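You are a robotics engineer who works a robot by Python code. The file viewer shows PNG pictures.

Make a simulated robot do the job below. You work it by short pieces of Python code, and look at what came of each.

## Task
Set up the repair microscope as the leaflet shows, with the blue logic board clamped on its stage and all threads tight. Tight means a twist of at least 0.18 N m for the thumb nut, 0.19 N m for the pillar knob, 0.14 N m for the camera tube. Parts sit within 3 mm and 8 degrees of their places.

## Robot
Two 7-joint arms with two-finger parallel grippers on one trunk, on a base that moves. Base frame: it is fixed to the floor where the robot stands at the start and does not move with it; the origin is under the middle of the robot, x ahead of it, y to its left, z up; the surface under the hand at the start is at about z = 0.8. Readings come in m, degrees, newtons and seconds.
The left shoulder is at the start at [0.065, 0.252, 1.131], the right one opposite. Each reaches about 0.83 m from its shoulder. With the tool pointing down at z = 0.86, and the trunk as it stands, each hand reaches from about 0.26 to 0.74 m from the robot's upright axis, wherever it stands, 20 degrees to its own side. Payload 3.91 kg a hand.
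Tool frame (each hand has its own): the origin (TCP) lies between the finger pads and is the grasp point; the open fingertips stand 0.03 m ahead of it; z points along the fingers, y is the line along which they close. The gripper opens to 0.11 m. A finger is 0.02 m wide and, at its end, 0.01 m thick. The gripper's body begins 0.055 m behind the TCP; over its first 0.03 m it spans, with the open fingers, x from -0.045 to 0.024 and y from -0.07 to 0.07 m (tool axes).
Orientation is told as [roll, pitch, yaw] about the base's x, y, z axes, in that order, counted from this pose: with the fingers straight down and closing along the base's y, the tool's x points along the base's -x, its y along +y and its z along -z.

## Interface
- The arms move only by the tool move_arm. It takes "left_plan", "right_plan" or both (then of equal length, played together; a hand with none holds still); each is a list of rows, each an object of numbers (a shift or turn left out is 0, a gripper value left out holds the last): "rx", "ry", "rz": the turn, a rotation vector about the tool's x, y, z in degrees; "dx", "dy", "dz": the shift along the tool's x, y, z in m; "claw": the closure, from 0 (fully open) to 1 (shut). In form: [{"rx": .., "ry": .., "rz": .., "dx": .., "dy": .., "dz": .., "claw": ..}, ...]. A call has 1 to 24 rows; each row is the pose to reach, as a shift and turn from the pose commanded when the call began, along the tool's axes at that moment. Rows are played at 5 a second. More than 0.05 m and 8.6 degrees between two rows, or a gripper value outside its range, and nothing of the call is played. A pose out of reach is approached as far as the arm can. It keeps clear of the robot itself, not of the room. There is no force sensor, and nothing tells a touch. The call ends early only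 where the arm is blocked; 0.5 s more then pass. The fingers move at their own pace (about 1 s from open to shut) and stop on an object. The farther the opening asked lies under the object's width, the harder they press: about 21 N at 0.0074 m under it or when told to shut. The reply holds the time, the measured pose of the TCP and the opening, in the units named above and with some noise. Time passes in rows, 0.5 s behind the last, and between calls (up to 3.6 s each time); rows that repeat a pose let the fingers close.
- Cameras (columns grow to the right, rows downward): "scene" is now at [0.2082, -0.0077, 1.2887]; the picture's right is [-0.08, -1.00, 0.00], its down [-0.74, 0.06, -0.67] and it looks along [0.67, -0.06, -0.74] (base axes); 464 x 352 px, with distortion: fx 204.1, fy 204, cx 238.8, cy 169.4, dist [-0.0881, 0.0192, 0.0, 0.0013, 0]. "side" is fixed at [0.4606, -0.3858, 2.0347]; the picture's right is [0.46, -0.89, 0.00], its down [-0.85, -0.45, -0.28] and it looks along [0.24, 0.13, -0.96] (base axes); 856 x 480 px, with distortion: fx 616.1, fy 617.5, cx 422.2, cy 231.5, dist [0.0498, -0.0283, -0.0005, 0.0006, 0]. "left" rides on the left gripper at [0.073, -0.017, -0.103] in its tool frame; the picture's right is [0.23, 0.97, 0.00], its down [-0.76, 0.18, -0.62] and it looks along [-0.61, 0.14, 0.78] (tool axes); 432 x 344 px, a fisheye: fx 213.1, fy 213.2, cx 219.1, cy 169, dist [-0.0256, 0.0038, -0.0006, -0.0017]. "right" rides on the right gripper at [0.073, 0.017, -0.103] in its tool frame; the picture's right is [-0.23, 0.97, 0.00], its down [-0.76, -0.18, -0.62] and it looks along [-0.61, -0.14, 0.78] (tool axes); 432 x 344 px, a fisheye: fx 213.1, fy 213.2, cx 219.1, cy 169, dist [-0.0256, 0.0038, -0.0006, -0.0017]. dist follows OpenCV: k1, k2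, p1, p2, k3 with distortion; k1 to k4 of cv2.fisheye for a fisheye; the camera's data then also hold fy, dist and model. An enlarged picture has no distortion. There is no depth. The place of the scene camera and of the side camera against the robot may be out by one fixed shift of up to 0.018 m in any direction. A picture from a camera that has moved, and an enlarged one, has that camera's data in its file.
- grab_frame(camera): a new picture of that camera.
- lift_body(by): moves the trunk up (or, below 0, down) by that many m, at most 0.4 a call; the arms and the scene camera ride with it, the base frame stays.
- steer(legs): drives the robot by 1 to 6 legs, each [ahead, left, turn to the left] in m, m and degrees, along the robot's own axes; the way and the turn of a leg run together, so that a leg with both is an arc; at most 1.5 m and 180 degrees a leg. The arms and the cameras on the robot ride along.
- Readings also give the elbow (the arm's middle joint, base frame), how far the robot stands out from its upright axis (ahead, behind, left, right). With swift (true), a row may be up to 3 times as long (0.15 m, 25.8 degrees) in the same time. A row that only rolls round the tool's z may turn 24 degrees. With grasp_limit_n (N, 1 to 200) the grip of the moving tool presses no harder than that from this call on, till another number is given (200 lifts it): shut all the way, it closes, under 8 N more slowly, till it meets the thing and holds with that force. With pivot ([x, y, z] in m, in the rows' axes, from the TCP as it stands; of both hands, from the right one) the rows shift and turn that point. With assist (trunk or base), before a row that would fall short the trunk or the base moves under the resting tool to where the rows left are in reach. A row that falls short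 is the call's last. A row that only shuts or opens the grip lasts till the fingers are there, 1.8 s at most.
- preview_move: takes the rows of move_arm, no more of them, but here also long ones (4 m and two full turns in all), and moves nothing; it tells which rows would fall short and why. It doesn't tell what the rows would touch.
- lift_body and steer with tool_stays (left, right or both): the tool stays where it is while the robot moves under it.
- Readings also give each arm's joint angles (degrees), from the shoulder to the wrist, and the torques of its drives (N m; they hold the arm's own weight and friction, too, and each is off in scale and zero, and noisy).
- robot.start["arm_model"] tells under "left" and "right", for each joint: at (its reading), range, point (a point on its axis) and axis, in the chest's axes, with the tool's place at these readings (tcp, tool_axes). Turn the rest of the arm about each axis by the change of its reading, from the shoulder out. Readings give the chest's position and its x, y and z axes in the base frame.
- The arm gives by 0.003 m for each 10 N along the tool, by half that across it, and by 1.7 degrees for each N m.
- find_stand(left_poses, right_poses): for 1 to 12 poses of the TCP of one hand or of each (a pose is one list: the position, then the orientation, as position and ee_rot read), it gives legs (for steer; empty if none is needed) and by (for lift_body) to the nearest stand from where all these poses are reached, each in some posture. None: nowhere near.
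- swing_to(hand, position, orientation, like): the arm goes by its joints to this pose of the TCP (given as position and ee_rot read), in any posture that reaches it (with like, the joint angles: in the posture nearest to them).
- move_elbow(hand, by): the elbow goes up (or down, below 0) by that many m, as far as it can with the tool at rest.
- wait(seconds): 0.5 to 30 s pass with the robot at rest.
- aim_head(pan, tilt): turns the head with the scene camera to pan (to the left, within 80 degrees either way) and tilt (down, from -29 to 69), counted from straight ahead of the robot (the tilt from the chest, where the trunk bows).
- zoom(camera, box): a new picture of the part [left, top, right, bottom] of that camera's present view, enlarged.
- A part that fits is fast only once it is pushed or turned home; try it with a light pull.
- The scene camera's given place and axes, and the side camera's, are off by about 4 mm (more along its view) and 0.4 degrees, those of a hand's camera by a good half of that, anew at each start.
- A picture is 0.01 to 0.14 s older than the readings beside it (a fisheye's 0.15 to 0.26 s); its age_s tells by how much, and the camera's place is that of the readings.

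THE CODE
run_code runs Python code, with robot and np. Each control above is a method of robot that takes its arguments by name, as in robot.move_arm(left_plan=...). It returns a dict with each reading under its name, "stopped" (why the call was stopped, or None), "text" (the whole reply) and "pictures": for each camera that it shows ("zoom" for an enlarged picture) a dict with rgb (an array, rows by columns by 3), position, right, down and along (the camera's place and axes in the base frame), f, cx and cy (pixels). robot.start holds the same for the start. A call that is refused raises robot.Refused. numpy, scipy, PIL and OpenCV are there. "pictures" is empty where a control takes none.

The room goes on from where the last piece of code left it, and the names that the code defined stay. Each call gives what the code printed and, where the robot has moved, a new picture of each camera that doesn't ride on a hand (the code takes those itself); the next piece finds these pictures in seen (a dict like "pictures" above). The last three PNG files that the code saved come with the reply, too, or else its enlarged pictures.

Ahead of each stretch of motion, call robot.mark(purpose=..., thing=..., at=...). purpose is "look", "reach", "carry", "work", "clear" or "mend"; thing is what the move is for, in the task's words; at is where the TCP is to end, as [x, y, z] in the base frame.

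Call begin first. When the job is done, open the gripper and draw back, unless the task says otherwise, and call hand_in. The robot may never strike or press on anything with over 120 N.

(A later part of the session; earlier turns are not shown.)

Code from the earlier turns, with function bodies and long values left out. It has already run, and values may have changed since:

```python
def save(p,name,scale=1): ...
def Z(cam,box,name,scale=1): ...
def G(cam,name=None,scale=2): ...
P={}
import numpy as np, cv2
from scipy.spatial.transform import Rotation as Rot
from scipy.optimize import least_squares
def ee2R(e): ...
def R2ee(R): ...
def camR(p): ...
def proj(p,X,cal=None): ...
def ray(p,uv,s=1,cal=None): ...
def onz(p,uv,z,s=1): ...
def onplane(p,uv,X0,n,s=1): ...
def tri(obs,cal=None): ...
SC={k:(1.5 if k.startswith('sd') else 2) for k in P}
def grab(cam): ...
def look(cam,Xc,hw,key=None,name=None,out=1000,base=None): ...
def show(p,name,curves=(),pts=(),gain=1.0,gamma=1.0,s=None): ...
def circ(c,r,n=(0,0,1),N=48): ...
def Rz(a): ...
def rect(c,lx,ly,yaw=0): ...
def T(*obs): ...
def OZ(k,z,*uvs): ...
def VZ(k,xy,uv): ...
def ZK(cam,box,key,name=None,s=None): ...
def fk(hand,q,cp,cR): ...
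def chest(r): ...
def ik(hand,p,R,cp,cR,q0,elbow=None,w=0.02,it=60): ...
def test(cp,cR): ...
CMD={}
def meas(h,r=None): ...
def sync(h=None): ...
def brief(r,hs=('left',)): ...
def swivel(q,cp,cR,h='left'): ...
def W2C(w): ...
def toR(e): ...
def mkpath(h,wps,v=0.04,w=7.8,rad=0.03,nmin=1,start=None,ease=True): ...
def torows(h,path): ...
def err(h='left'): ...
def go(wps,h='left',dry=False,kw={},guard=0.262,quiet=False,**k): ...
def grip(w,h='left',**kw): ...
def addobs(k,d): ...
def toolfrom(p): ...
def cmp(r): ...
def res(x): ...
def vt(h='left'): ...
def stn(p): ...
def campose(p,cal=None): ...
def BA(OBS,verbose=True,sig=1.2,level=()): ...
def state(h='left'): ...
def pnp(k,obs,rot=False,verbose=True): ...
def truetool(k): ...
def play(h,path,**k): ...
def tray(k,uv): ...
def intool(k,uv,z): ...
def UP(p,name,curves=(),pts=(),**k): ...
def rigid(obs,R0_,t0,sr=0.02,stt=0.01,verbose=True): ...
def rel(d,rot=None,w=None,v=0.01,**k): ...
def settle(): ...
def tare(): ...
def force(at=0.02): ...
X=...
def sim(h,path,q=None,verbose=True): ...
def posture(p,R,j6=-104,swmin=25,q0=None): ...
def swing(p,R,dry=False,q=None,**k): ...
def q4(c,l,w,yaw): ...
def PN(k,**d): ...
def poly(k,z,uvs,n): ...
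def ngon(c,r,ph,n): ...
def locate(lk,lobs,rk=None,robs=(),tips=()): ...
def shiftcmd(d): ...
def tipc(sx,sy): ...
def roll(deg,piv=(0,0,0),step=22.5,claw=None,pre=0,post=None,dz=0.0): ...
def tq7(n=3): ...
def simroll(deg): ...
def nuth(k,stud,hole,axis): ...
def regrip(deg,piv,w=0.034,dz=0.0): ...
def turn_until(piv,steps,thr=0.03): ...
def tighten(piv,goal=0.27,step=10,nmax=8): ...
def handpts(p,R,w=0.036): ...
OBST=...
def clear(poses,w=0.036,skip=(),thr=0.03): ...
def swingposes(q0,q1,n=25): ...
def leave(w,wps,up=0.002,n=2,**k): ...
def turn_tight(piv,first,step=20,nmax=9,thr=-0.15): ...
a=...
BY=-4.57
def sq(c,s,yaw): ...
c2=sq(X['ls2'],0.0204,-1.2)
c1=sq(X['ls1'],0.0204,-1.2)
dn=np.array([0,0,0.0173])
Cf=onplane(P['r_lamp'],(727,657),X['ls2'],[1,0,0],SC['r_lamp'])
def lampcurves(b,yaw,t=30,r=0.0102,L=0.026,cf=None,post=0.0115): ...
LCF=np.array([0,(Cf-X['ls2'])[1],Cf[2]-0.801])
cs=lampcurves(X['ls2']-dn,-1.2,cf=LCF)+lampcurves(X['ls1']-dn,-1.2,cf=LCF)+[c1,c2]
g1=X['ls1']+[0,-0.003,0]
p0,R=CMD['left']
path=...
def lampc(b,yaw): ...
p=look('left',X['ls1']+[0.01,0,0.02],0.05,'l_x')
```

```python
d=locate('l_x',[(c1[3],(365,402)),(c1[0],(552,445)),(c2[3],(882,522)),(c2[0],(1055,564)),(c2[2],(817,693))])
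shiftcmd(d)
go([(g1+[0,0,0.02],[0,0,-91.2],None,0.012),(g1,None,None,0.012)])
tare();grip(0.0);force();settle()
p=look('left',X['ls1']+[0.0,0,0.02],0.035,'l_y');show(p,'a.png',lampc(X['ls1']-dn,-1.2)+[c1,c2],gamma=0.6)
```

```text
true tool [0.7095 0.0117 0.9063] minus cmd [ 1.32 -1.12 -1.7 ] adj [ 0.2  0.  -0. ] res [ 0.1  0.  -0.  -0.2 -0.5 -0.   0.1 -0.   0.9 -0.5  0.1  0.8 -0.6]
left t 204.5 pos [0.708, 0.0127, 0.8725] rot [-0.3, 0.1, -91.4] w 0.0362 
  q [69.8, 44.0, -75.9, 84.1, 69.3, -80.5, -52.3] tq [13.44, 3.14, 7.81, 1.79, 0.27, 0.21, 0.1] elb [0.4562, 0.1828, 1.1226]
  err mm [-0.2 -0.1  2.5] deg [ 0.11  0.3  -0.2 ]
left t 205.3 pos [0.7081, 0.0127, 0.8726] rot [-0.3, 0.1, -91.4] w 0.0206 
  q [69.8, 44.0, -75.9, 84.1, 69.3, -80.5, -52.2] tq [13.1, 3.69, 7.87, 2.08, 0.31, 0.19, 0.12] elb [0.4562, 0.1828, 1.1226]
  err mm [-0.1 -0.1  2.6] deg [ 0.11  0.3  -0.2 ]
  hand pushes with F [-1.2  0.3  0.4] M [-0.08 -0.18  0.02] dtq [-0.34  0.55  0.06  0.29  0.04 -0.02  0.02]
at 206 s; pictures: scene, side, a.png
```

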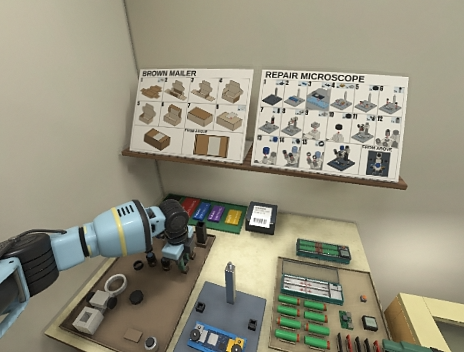

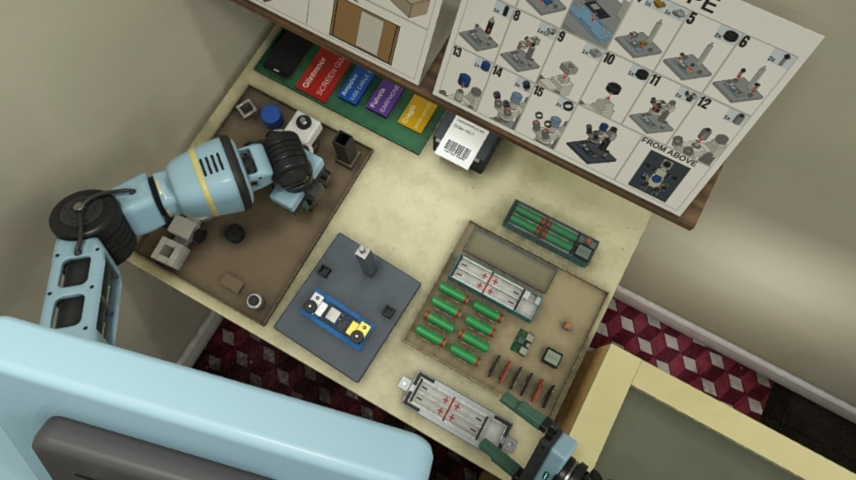

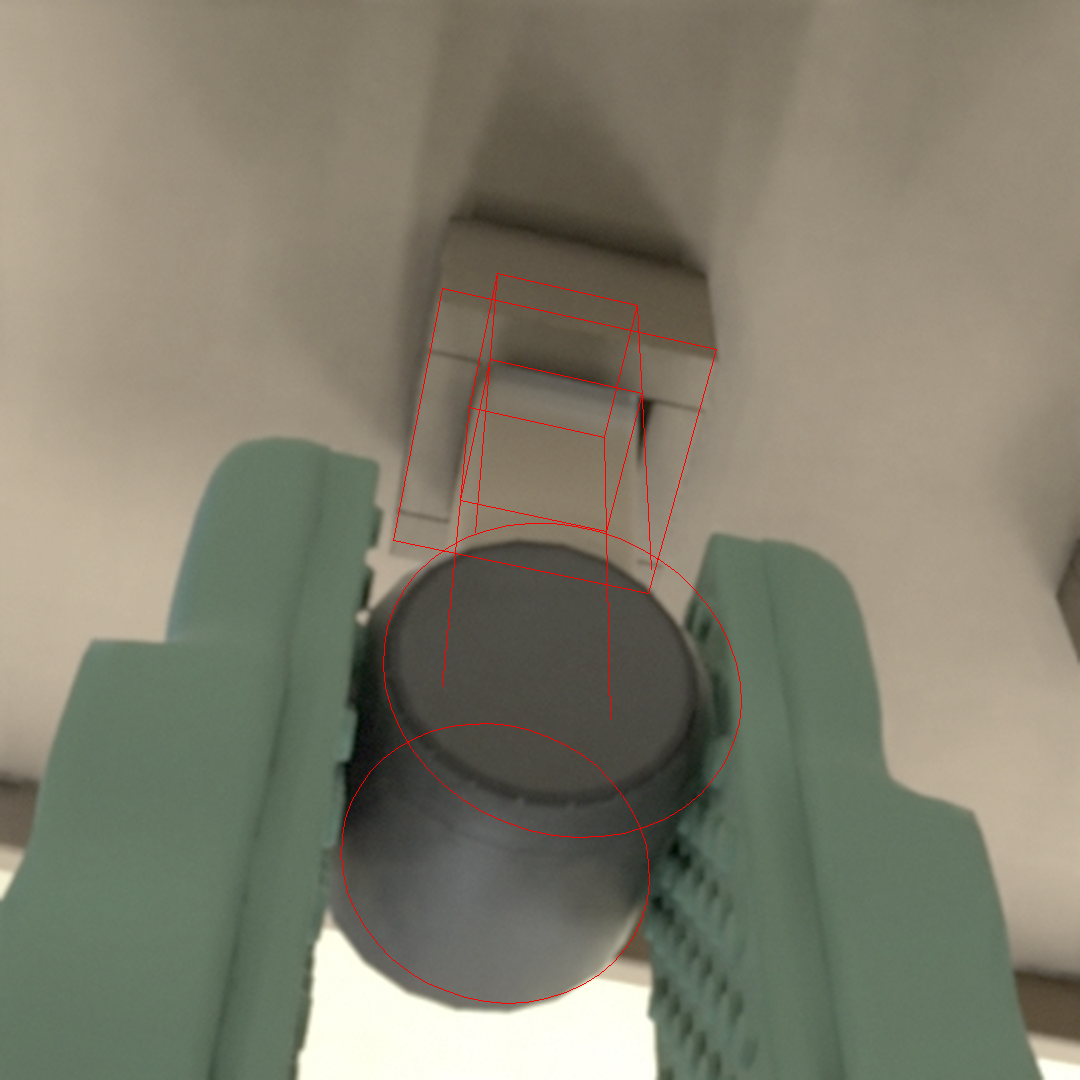

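```python
d=locate('l_y',[(c1[3],(441,289)),(c1[0],(717,351))]);a,b=truetool('l_y')
LB=b.T@(X['ls1']-dn-a);print('post foot in tool',LB)
R=ee2R([0,0,-90+BY]);tg=X['skL']+[0,0,0.004]-R@LB
p0=CMD['left'][0]
path=mkpath('left',[(p0+[0,0,0.024],None,None,0.012),(p0+[-0.005,-0.003,0.046],None),(tg+[0.008,0.008,0.009],R),(tg,R,None,0.008)],rad=0.012)
sim('left',path);clear(path,w=0.021,skip=('lamp1',))
robot.mark(purpose='carry',thing='lamp (left)',at=[float(v) for v in tg-[0,0,0.021]])
play('left',path);settle();state()
sL=sq(X['skL'],0.0202,BY);sLi=sq(X['skL'],0.0124,BY);sR=sq(X['skR'],0.0202,BY);sRi=sq(X['skR'],0.0124,BY)
p=look('left',X['skL']+[0.0,0,0.005],0.025,'l_z');show(p,'a.png',[sL],gamma=0.6)
p=look('right',X['skL']+[0,0,0.012],0.03,'r_y');show(p,'b.png',[sL],gamma=0.6)
```

```text
true tool [0.707  0.0126 0.8696] minus cmd [-1.16 -0.24 -0.44] adj [ 0.  -0.2 -0.6] res [ 0.  -0.1 -0.3  0.2  0.  -0.2 -0. ]
post foot in tool [0.0033 0.0013 0.0686]
sim left rows 9 err 0.0000 elbow ymax 0.194 zmin 1.117 end [0.45  0.183 1.117] q [ 68.  45. -78. 114.  65. -89. -28.] j6 -89..-81 j7 -52..-28 j2min 44
clearance {'lamp2': (0.0225, 0), 'head': (0.0286, 0), 'pillar': (0.0119, 8)}
left t 207.9 pos [0.5931, -0.0882, 0.9087] rot [0.2, -0.2, -94.6] w 0.0206 
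  q [68.2, 45.1, -78.2, 114.6, 64.8, -88.5, -27.2] tq [10.59, 3.04, 7.76, 2.77, 0.26, 0.3, 0.14] elb [0.4507, 0.1874, 1.1187]
  err mm [-1.69  0.38  0.84] deg [-0.22 -0.18 -0.03]
cam-cmd [-2.4  1.1  0.1] [-0.3  -0.18  0.09] read-cmd [-1.4  0.6  1.1]
at 208 s; pictures: scene, side, a.png, b.png
```

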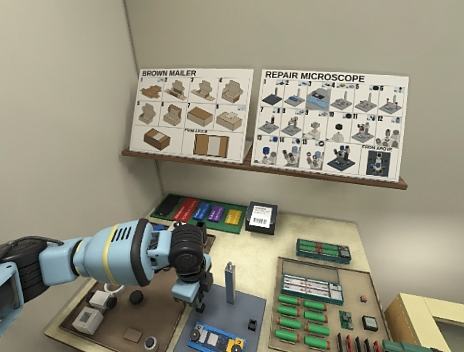

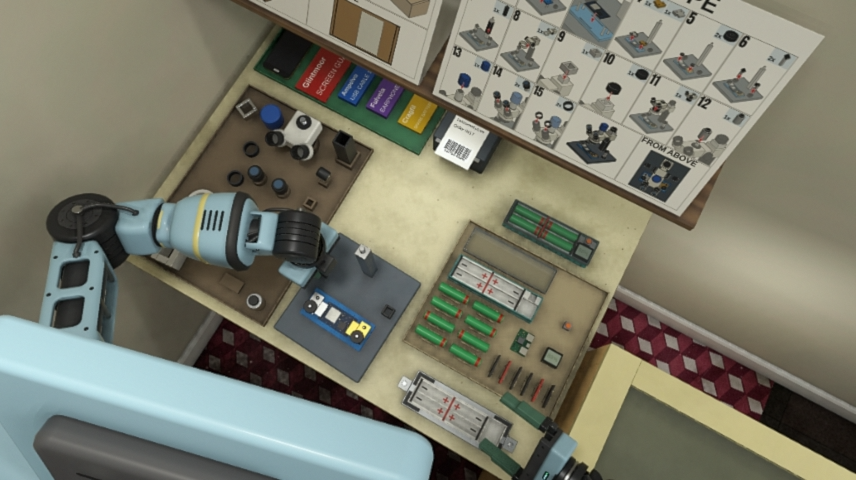

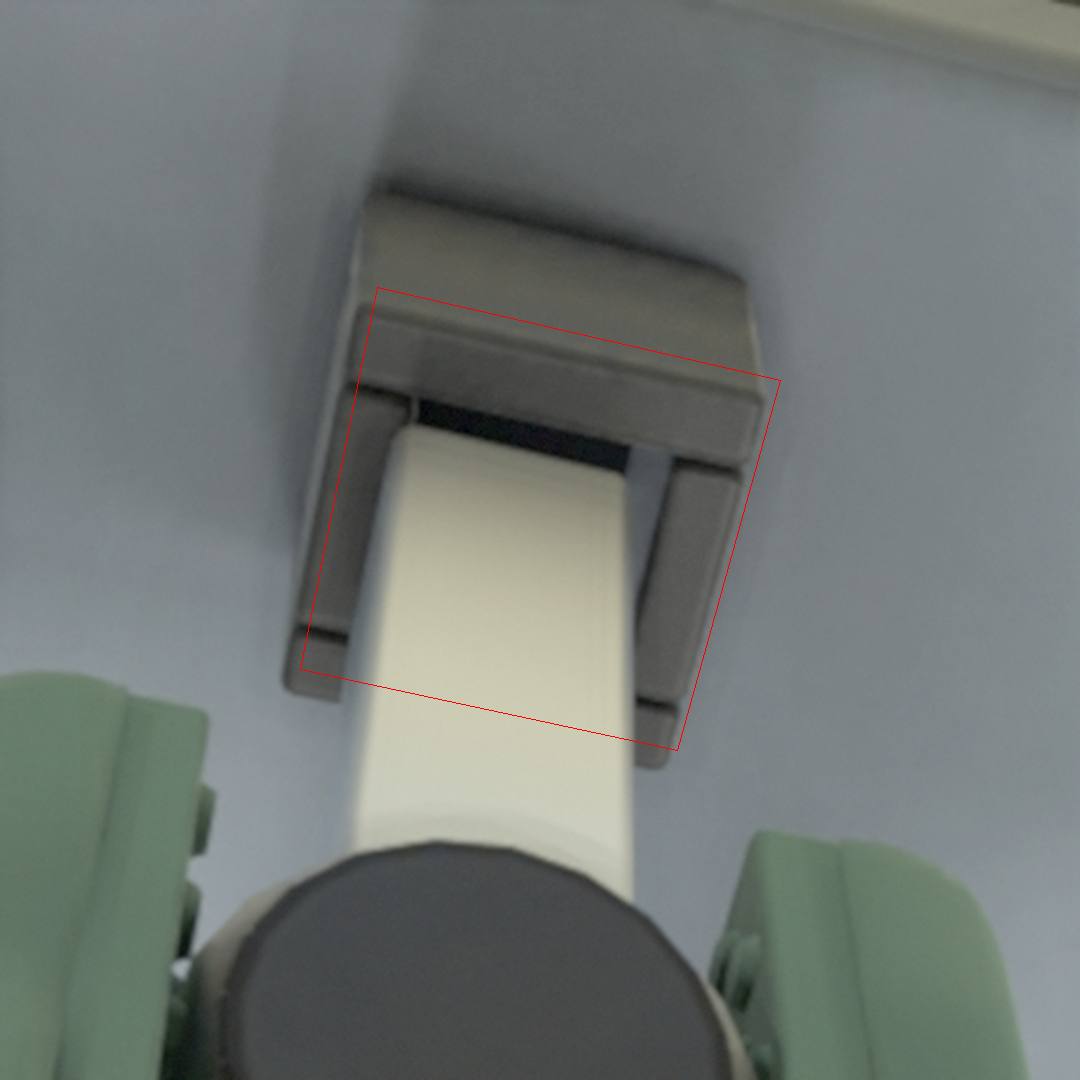

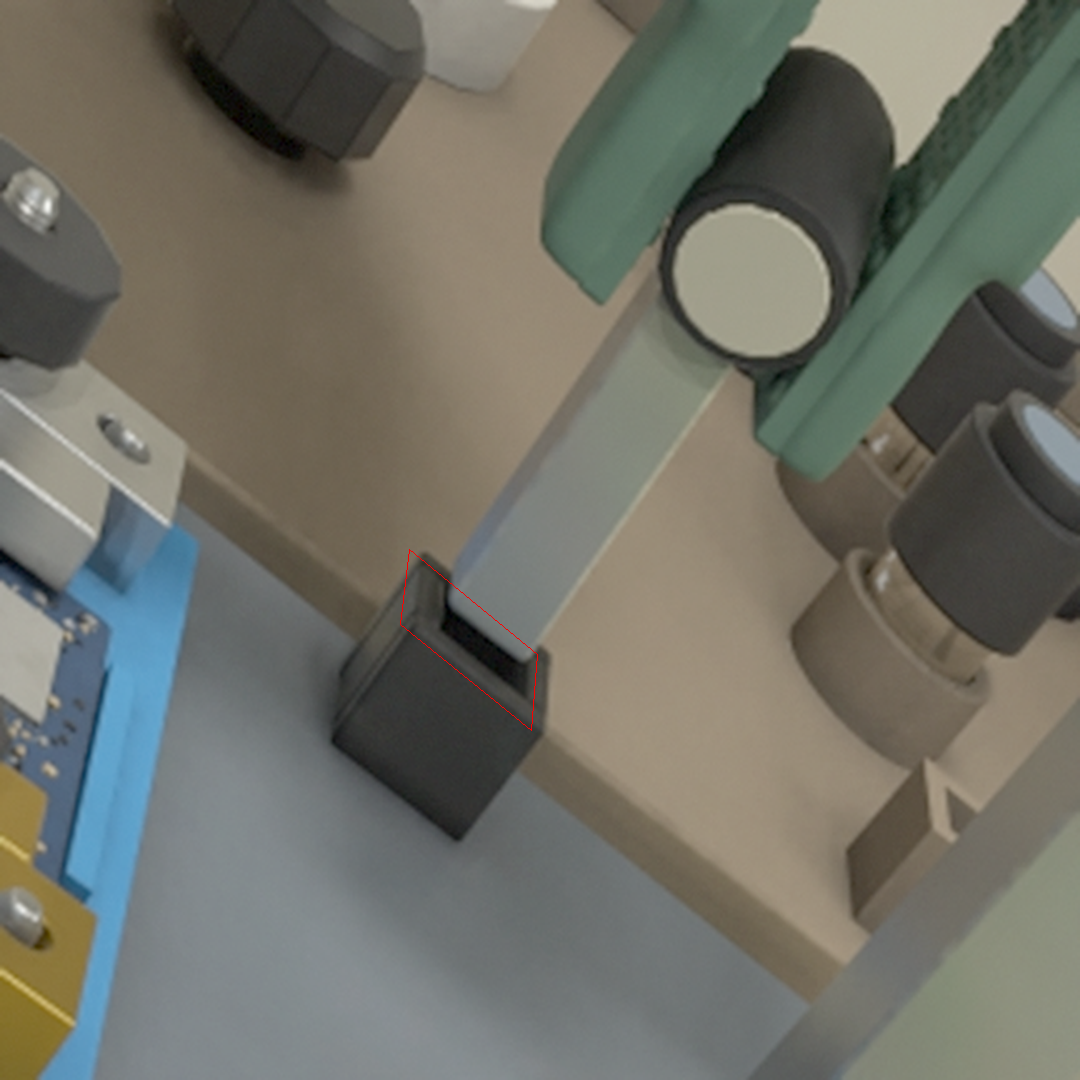

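```python
def rigidL(obs,lines,R0_,t0,sr=0.02,stt=0.01,verbose=True,lsig=1.5):
    """obs (key,local pt,uv); lines (key,local a,local b,uv): uv lies on that edge"""
    def pr(k,Xw): return (proj(P[k],Xw)+.5)*SC[k]-.5
    def res(x):
        R=cv2.Rodrigues(x[3:].copy())[0]@R0_;f=lambda q:R@np.array(q)+t0+x[:3];o=[(pr(k,f(q))-np.array(uv))/1.5 for k,q,uv in obs]
        for k,a,b,uv in lines:
            A,B=pr(k,f(a)),pr(k,f(b));n=np.array([-(B-A)[1],(B-A)[0]]);n/=np.linalg.norm(n);o.append([n@(np.array(uv)-A)/lsig])
        return np.r_[np.concatenate(o),x[:3]/stt,x[3:]/sr]
    r=least_squares(res,np.zeros(6),x_scale=1e-3)
    if verbose: print('shift',(r.x[:3]*1000).round(2),'turn',np.degrees(r.x[3:]).round(2),'res',(r.fun[:-6]*1.5).round(1))
    return cv2.Rodrigues(r.x[3:].copy())[0]@R0_,t0+r.x[:3]
pnp('l_z',[(sL[3],(358,305)),(sL[0],(767,393)),(sL[2],(281,692)),(sL[1],(665,772))])
pnp('r_y',[(sL[2],(414,630)),(sL[3],(425,552)),(sL[0],(551,655)),(sL[1],(544,732)),(X['pLS'],(127,432)),(X['pLL'],(38,185))])
h=0.0057
Rl,tl=rigidL([],[('l_z',(-h,h,0),(h,h,0),(420,427)),('l_z',(-h,h,0),(h,h,0),(615,469)),('l_z',(-h,h,0),(-h,h,.04),(386,500)),('l_z',(-h,h,0),(-h,h,.04),(349,840)),('l_z',(h,h,0),(h,h,.04),(628,520)),('l_z',(h,h,0),(h,h,.04),(634,890)),
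 ('r_y',(-h,-h,0),(h,-h,0),(458,615)),('r_y',(-h,-h,0),(h,-h,0),(518,660)),('r_y',(h,-h,0),(h,-h,.04),(545,637)),('r_y',(h,-h,0),(h,-h,.04),(730,373)),('r_y',(-h,-h,0),(-h,-h,.04),(455,587)),('r_y',(-h,h,0),(-h,h,.04),(480,517)),('r_y',(-h,h,0),(-h,h,.04),(640,283))],Rz(BY),X['skL']+[0,0,0.004])
def postc(R,t,h=0.0057,H=0.045):
    b=np.array([[h,h,0],[h,-h,0],[-h,-h,0],[-h,h,0],[h,h,0]]);return [b@R.T+t]+[np.array([v,v+[0,0,H]])@R.T+t for v in b[:4]]
show(P['l_z'],'a.png',[sL,(sLi,'lime')]+postc(Rl,tl),gamma=0.6);show(P['r_y'],'b.png',[sL,(sLi,'lime')]+postc(Rl,tl),gamma=0.6)
a,b=truetool('l_z');print('foot in tool',b.T@(tl-a),'tool-cmd',(a-CMD['left'][0])*1000)
```

```text
pnp l_z [ 0.88 -0.3  -3.27] [ 0.01 -0.02 -0.07] res [ 0.  -1.9  0.6  3.9 -0.1 -1.8 -0.5 -0.4]
pnp r_y [-0.61  1.75 -0.53] [-0.04  0.11 -0.  ] res [-1.2 -1.9 -3.1  0.7 -1.1  2.   0.1  1.6  4.   0.1  0.9 -2.2]
shift [-1.69  0.45 -1.12] turn [-0.4  -1.    0.05] res [ 1.7 -1.2 -0.8 -2.8 -0.8  2.   0.9 -0.5  3.4 -0.6 -3.4 -2.2 -3.7]
foot in tool [0.0032 0.001  0.0665] tool-cmd [-1.5966  0.8393 -3.2158]
at 208 s; pictures: a.png, b.png
```

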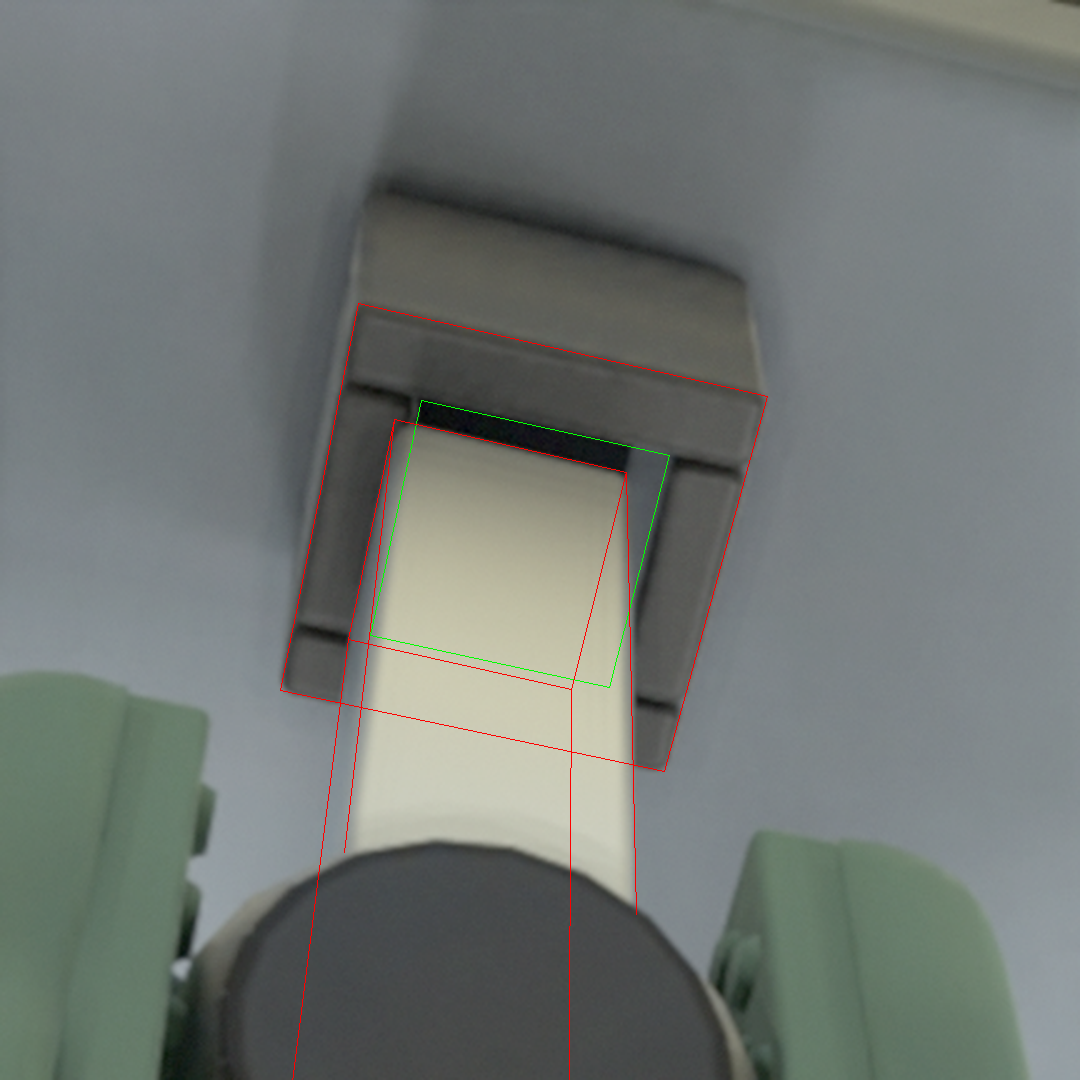

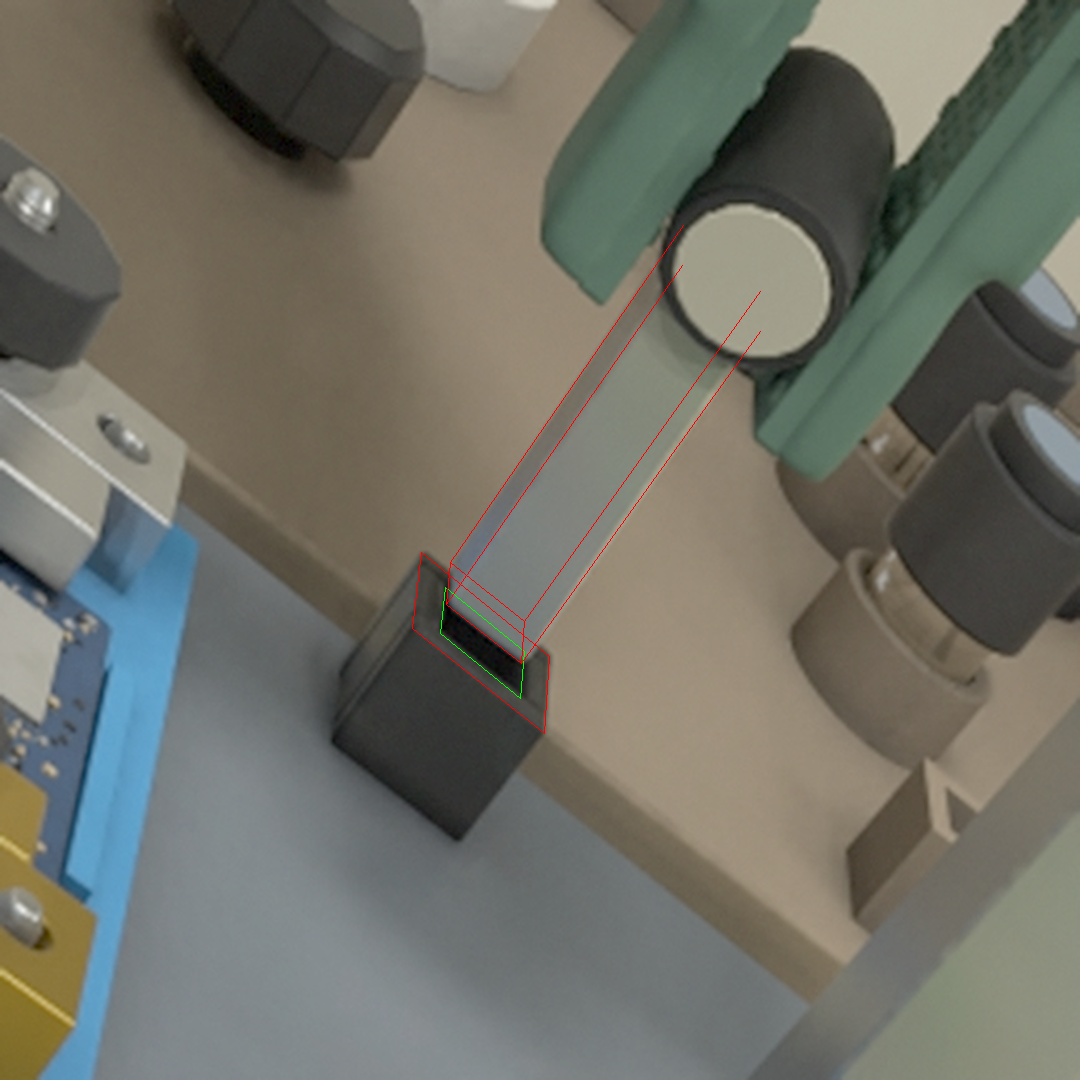

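```python
def adjust(dmm,rot,about,v=0.004,**k):
    """shift by dmm and turn by rot (deg, base axes) about the tool point 'about'"""
    p,R=CMD['left'];Q=Rot.from_rotvec(rot,degrees=True).as_matrix();c=p+R@np.array(about)
    return go([(c+Q@(p-c)+np.array(dmm)/1000,Q@R)],v=v,**k)
adjust([1.7,-0.4,-1.2],[0.2,0.8,0],LB);settle();tare()
p=look('left',X['skL']+[0.0,0,0.005],0.02,'l_z2');show(p,'a.png',gamma=0.6)
p=look('right',X['skL']+[0,0,0.005],0.02,'r_y2');show(p,'b.png',gamma=0.6)
```

```text
left t 209.0 pos [0.5966, -0.0884, 0.9084] rot [-0.9, -0.1, -94.6] w 0.0206 
  q [68.5, 44.4, -78.2, 113.1, 66.0, -89.0, -28.0] tq [11.11, 2.78, 8.03, 2.38, 0.35, 0.25, 0.07] elb [0.4525, 0.1825, 1.1183]
  err mm [-0.85  0.81  1.74] deg [-0.23  0.11 -0.03]
at 209 s; pictures: scene, side, a.png, b.png
```

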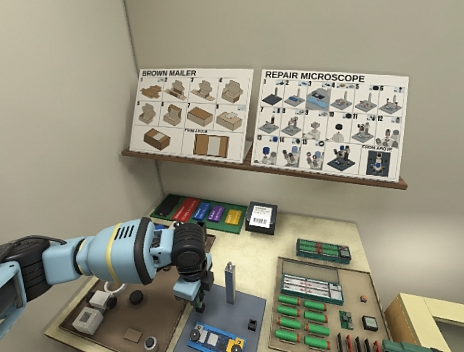

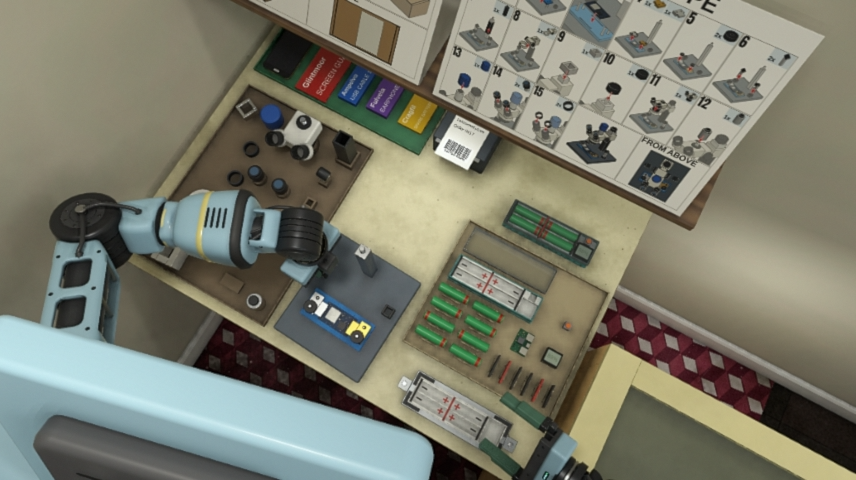

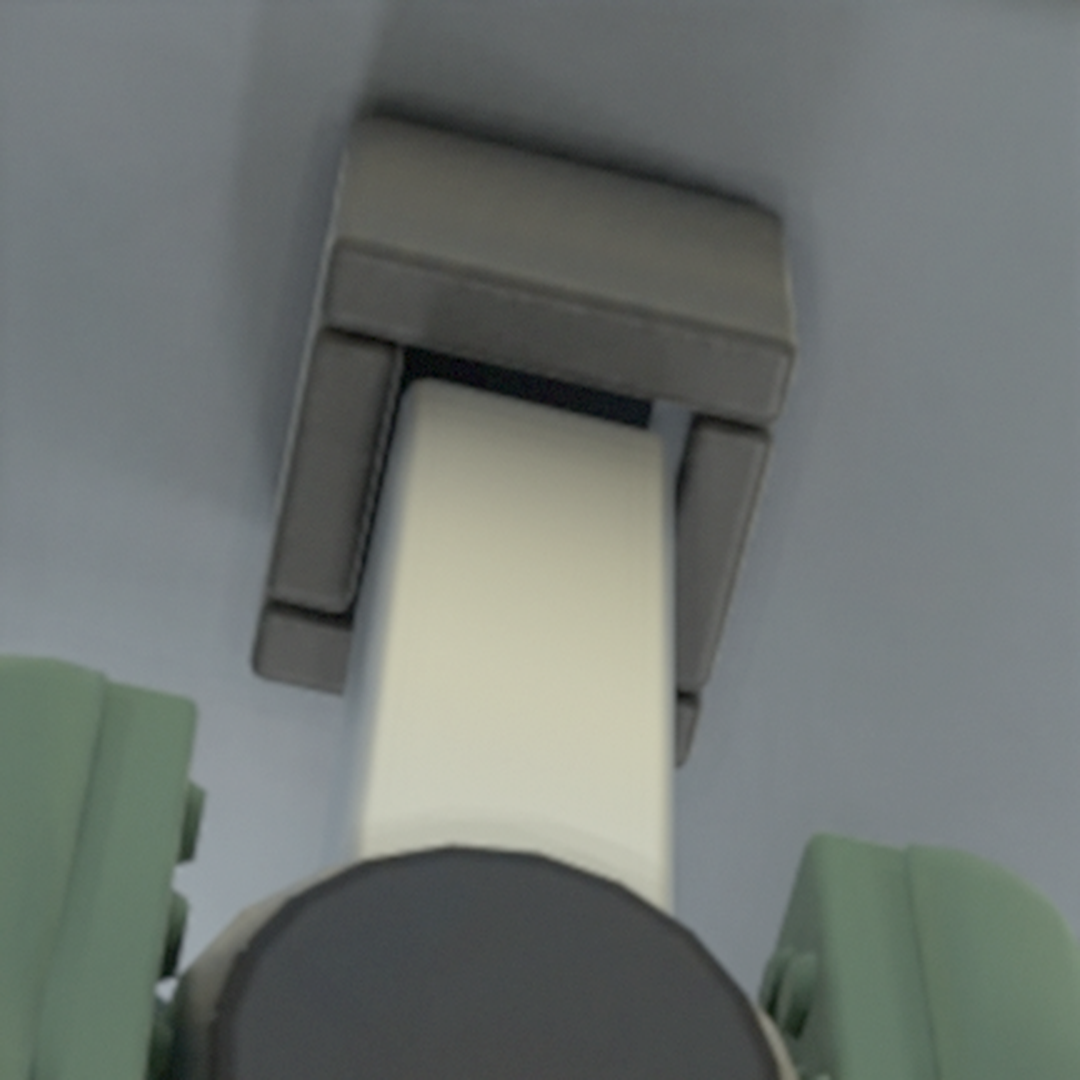

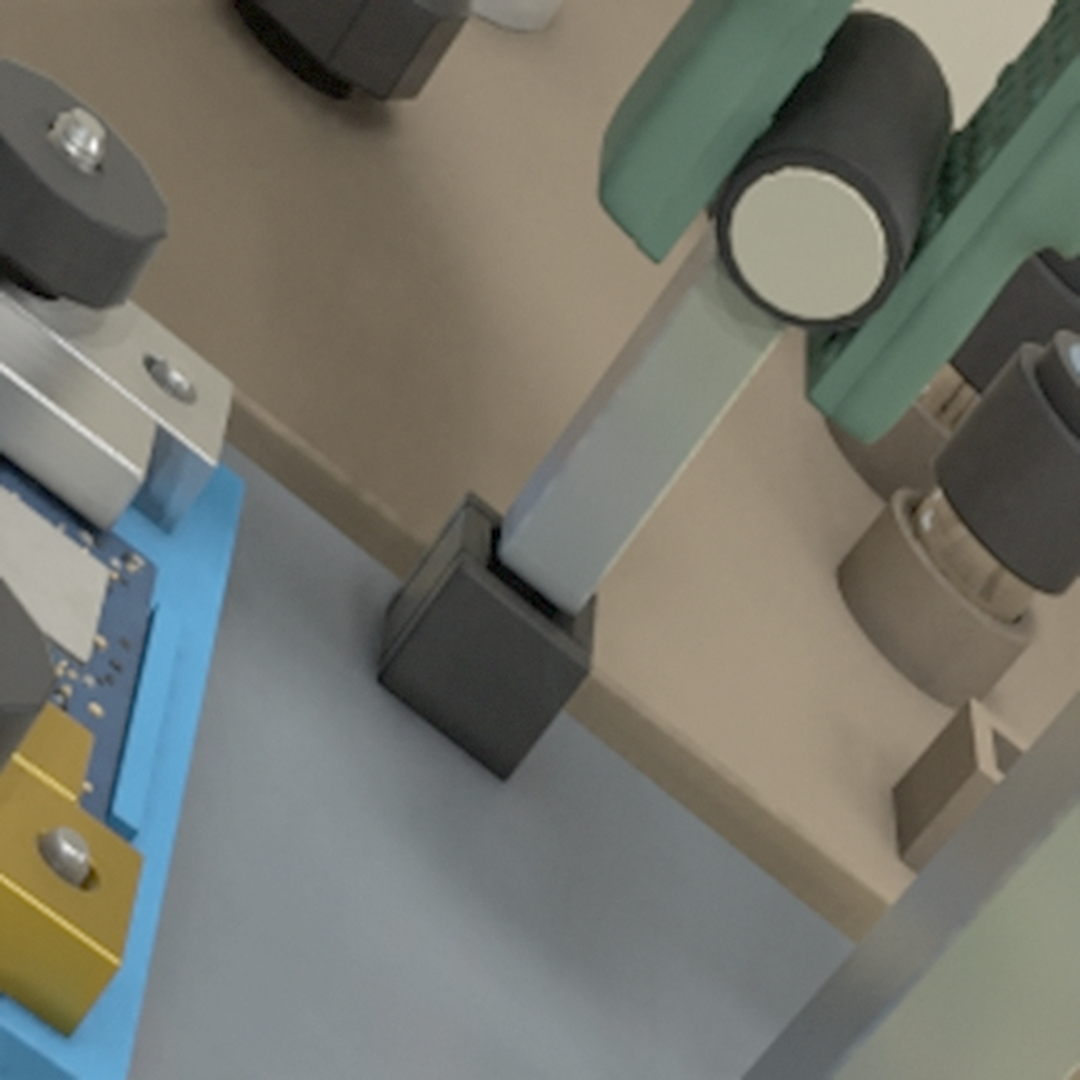

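```python
rel([0,0,-7],v=0.004,quiet=True);w=force()
if w[2]>-5:
    rel([0,0,-11],v=0.005);w=force()
p=look('right',X['skL']+[0,0,0.005],0.02,'r_y3');show(p,'b.png',lampc(X['skL']-dn,BY)[:1],gamma=0.6)
```

```text
hand pushes with F [ 0.5 -0.6 -0.6] M [ 0.07  0.04 -0.02] dtq [ 0.08 -0.37 -0.12 -0.11 -0.05  0.07 -0.02]
left t 211.4 pos [0.5962, -0.088, 0.8923] rot [-0.8, -0.1, -94.5] w 0.0206 
  q [67.1, 44.0, -78.9, 111.8, 64.2, -87.4, -28.4] tq [10.16, 2.05, 7.31, 2.8, 0.46, 0.11, 0.13] elb [0.45, 0.1807, 1.1113]
  err mm [-1.25  1.21  3.64] deg [-0.24  0.01  0.07]
  hand pushes with F [-0.6 -1.2 -0.5] M [ 0.23  0.06 -0.  ] dtq [-0.3  -0.9  -0.48  0.16  0.17 -0.09  0.  ]
at 211 s; pictures: scene, side, b.png
```

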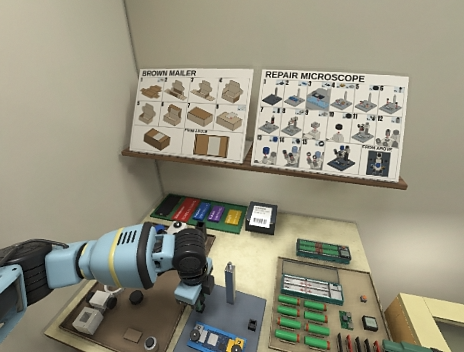

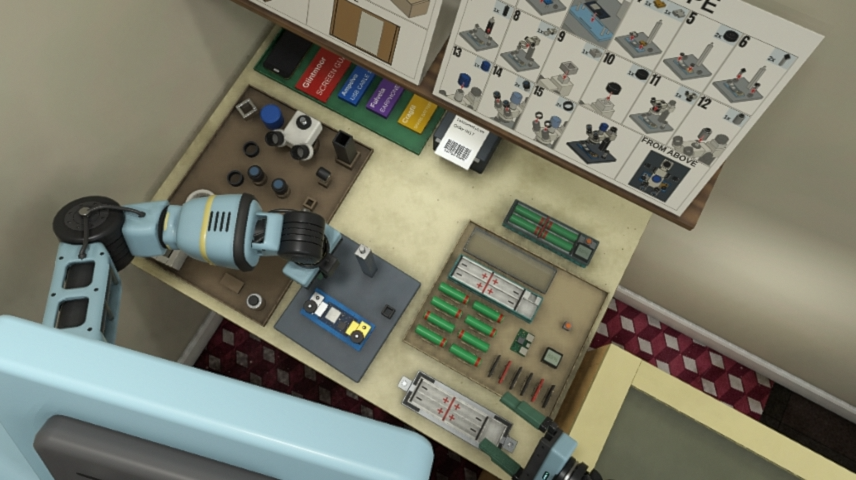

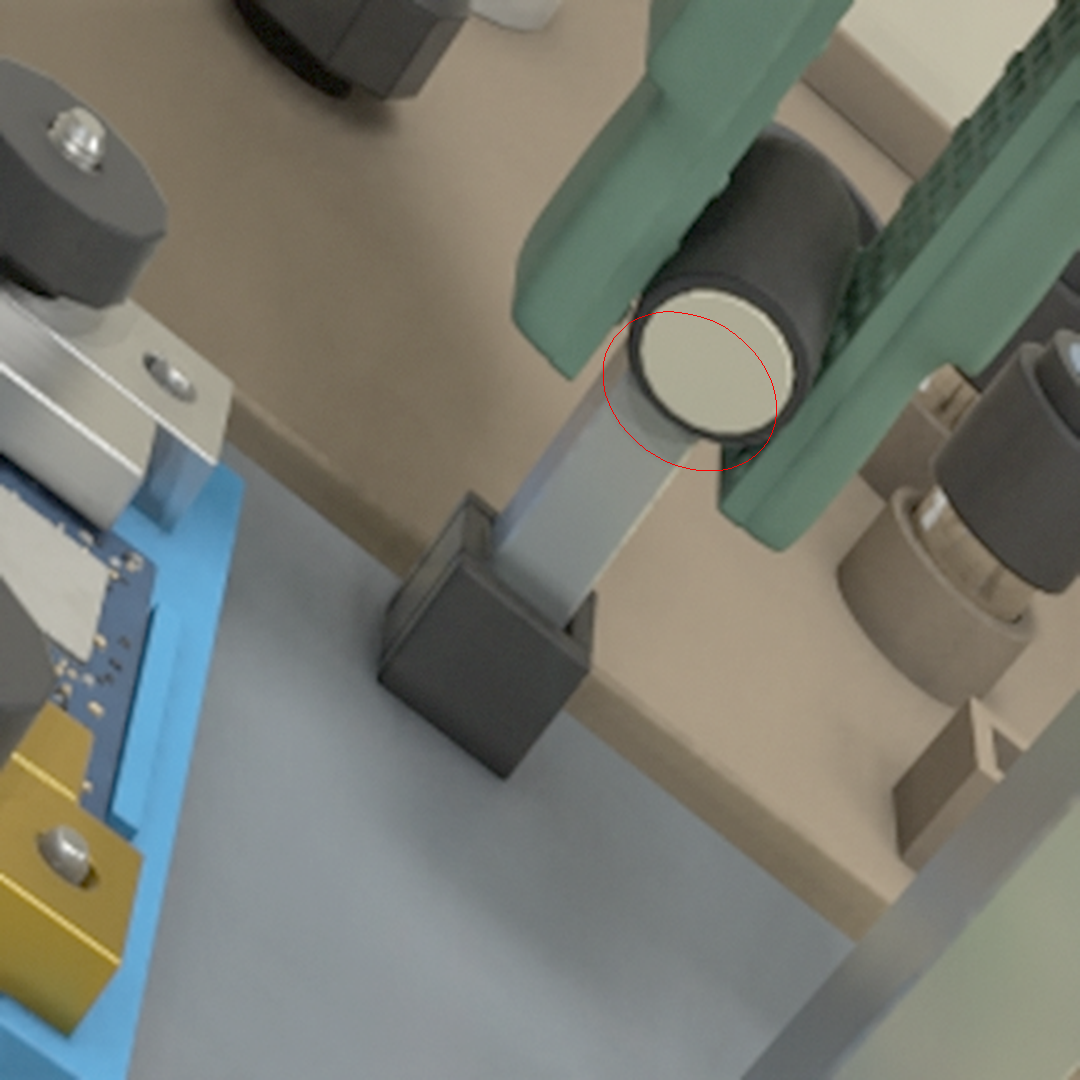

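```python
robot.mark(purpose='work',thing='lamp (left)',at=[float(v) for v in CMD['left'][0]-[0,0,0.003]])
rel([0,0,-7],v=0.003);w=force();settle();force()
p=look('right',X['skL']+[0,0,0.005],0.02,'r_y4');show(p,'b.png',lampc(X['skL']-dn,BY)[:1],gamma=0.6)
```

```text
left t 212.2 pos [0.5964, -0.089, 0.8892] rot [-0.6, 0.0, -94.7] w 0.0206 
  q [66.7, 43.9, -79.1, 111.5, 63.7, -87.0, -28.7] tq [6.34, 2.6, 4.75, 1.13, 0.42, 0.2, 0.05] elb [0.4482, 0.1824, 1.1078]
  err mm [-1.05  0.21  7.54] deg [-0.15 -0.2  -0.13]
  hand pushes with F [  0.3  -0.7 -10.8] M [ 0.09  0.19 -0.08] dtq [-4.12 -0.35 -3.04 -1.51  0.13  0.   -0.08]
  hand pushes with F [-1.7 -0.8 -9.2] M [ 0.11 -0.13 -0.01] dtq [-3.36 -0.13 -3.44 -0.66  0.19 -0.03 -0.01]
at 213 s; pictures: scene, side, b.png
```

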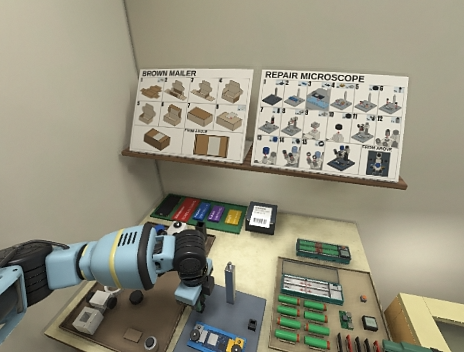

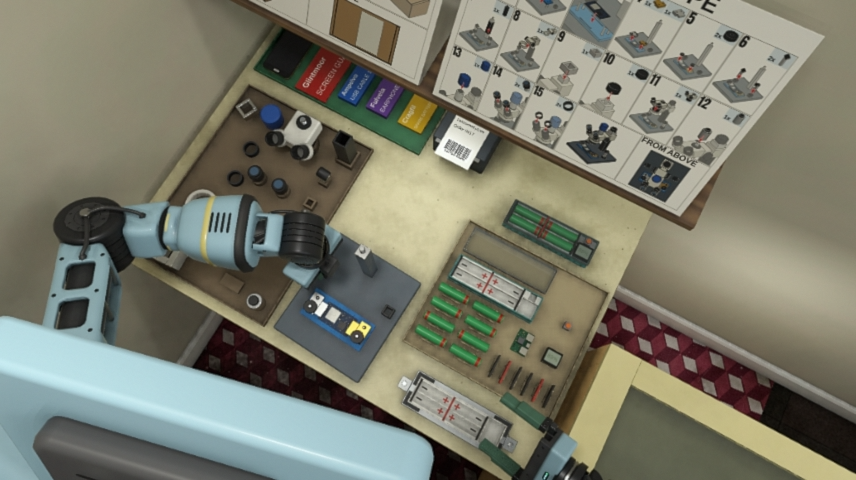

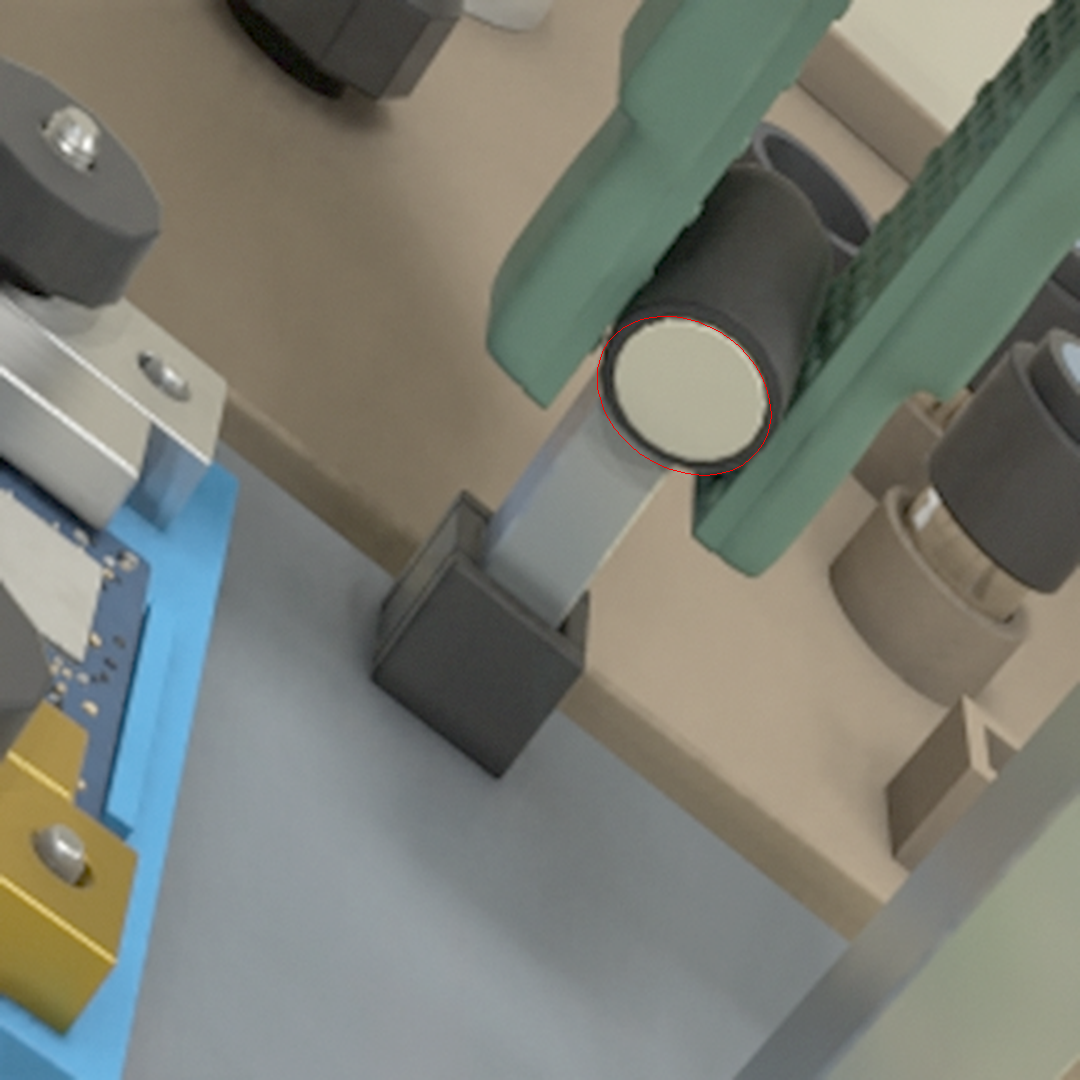

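```python
rel([0,0,5.2],v=0.003);w=force();settle();force()
p=look('right',X['skL']+[0,0,0.005],0.02,'r_y5');show(p,'b.png',lampc(X['skL']-dn,BY)[:1],gamma=0.6)
```

```text
left t 213.5 pos [0.5965, -0.0891, 0.8893] rot [-0.7, 0.1, -94.7] w 0.0206 
  q [66.8, 43.9, -79.0, 111.5, 63.8, -87.2, -28.5] tq [10.42, 2.07, 7.52, 2.6, 0.52, 0.09, 0.08] elb [0.4515, 0.1811, 1.1103]
  err mm [-0.95  0.11  2.44] deg [-0.04 -0.11 -0.13]
  hand pushes with F [-0.1 -0.9 -0.1] M [ 0.18  0.22 -0.05] dtq [-0.04 -0.88 -0.27 -0.04  0.23 -0.11 -0.05]
  hand pushes with F [-0.1 -1.3 -0.7] M [ 0.22  0.08 -0.02] dtq [-0.36 -0.99 -0.26  0.07  0.11 -0.01 -0.02]
at 214 s; pictures: scene, side, b.png
```

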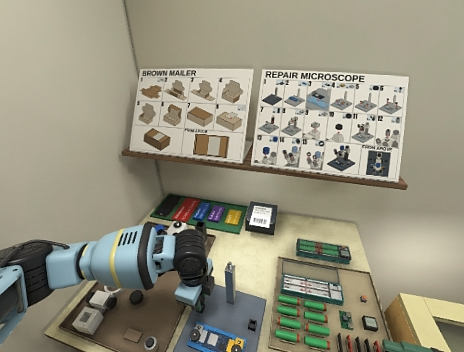

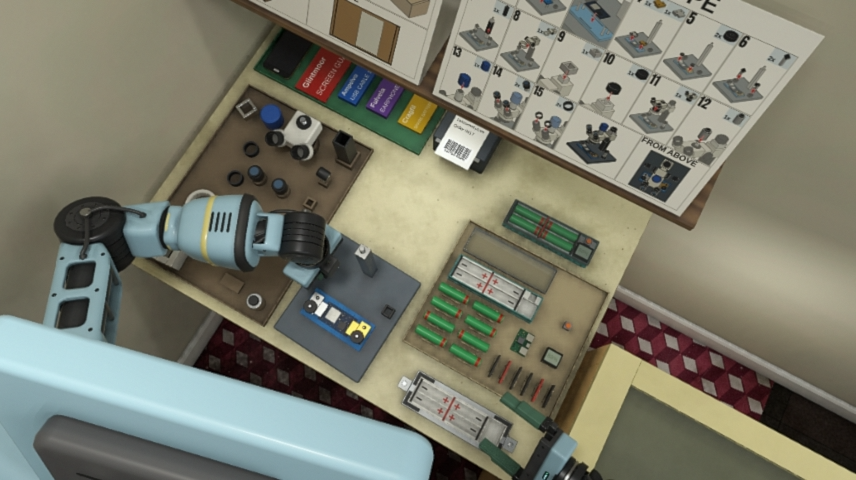

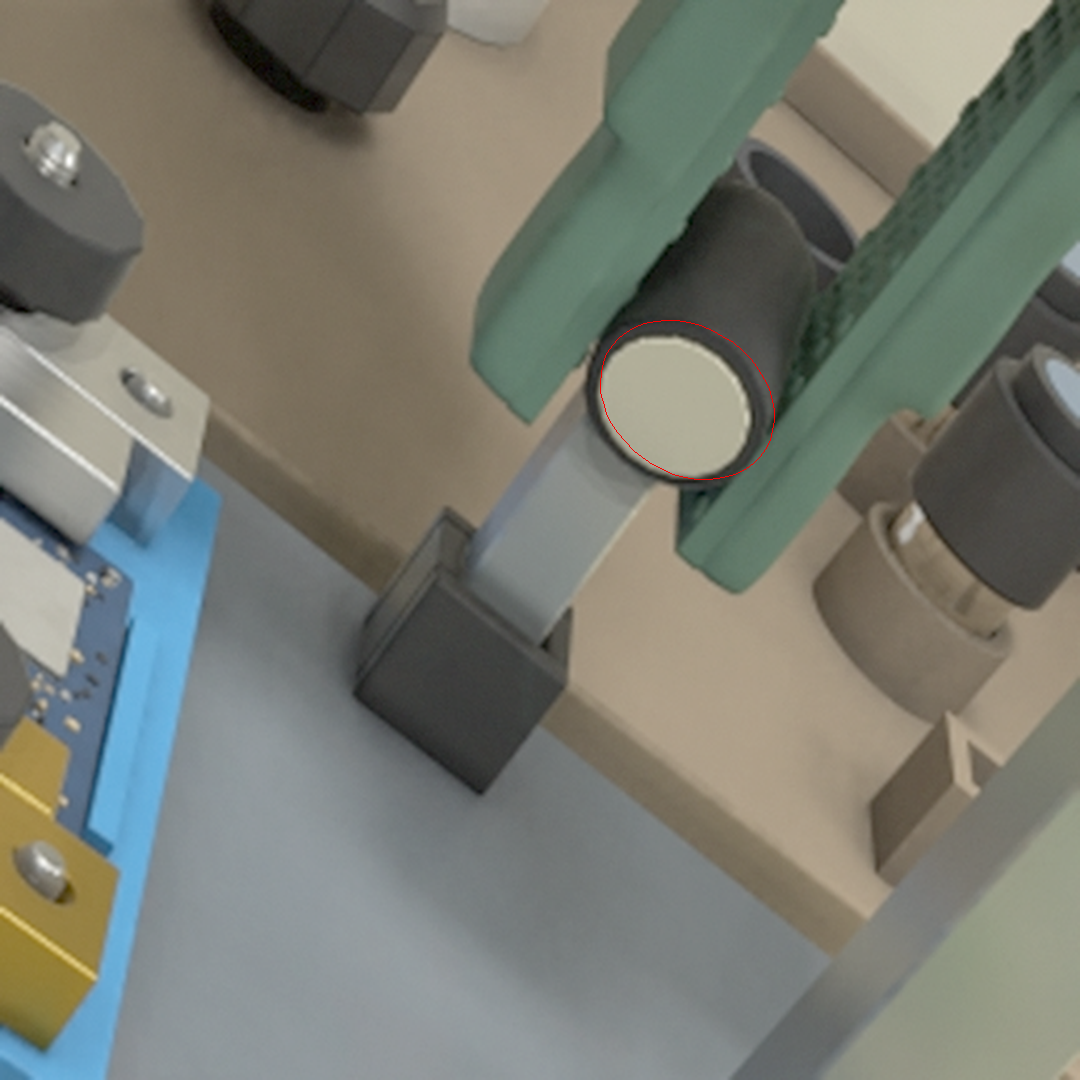

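```python
rel([0,0,2.0],v=0.003);w=force();settle();force()
p=look('right',X['skL']+[0,0,0.005],0.02,'r_y6');show(p,'b.png',gamma=0.6)
```

```text
left t 214.5 pos [0.5953, -0.0871, 0.8908] rot [-0.9, 0.0, -94.6] w 0.0206 
  q [67.0, 43.9, -78.9, 111.6, 64.1, -87.4, -28.6] tq [10.93, 2.38, 7.88, 2.63, 0.4, 0.14, 0.08] elb [0.4505, 0.1789, 1.1127]
  err mm [-2.15  2.11  1.94] deg [-0.13  0.1  -0.03]
  hand pushes with F [ 0.3 -0.5  0.7] M [ 0.11  0.17 -0.05] dtq [ 0.47 -0.57  0.09 -0.01  0.11 -0.06 -0.05]
  hand pushes with F [ 0.4 -0.8 -0.3] M [ 0.14  0.07 -0.01] dtq [ 0.23 -0.55 -0.19 -0.07  0.    0.01 -0.01]
at 215 s; pictures: scene, side, b.png
```

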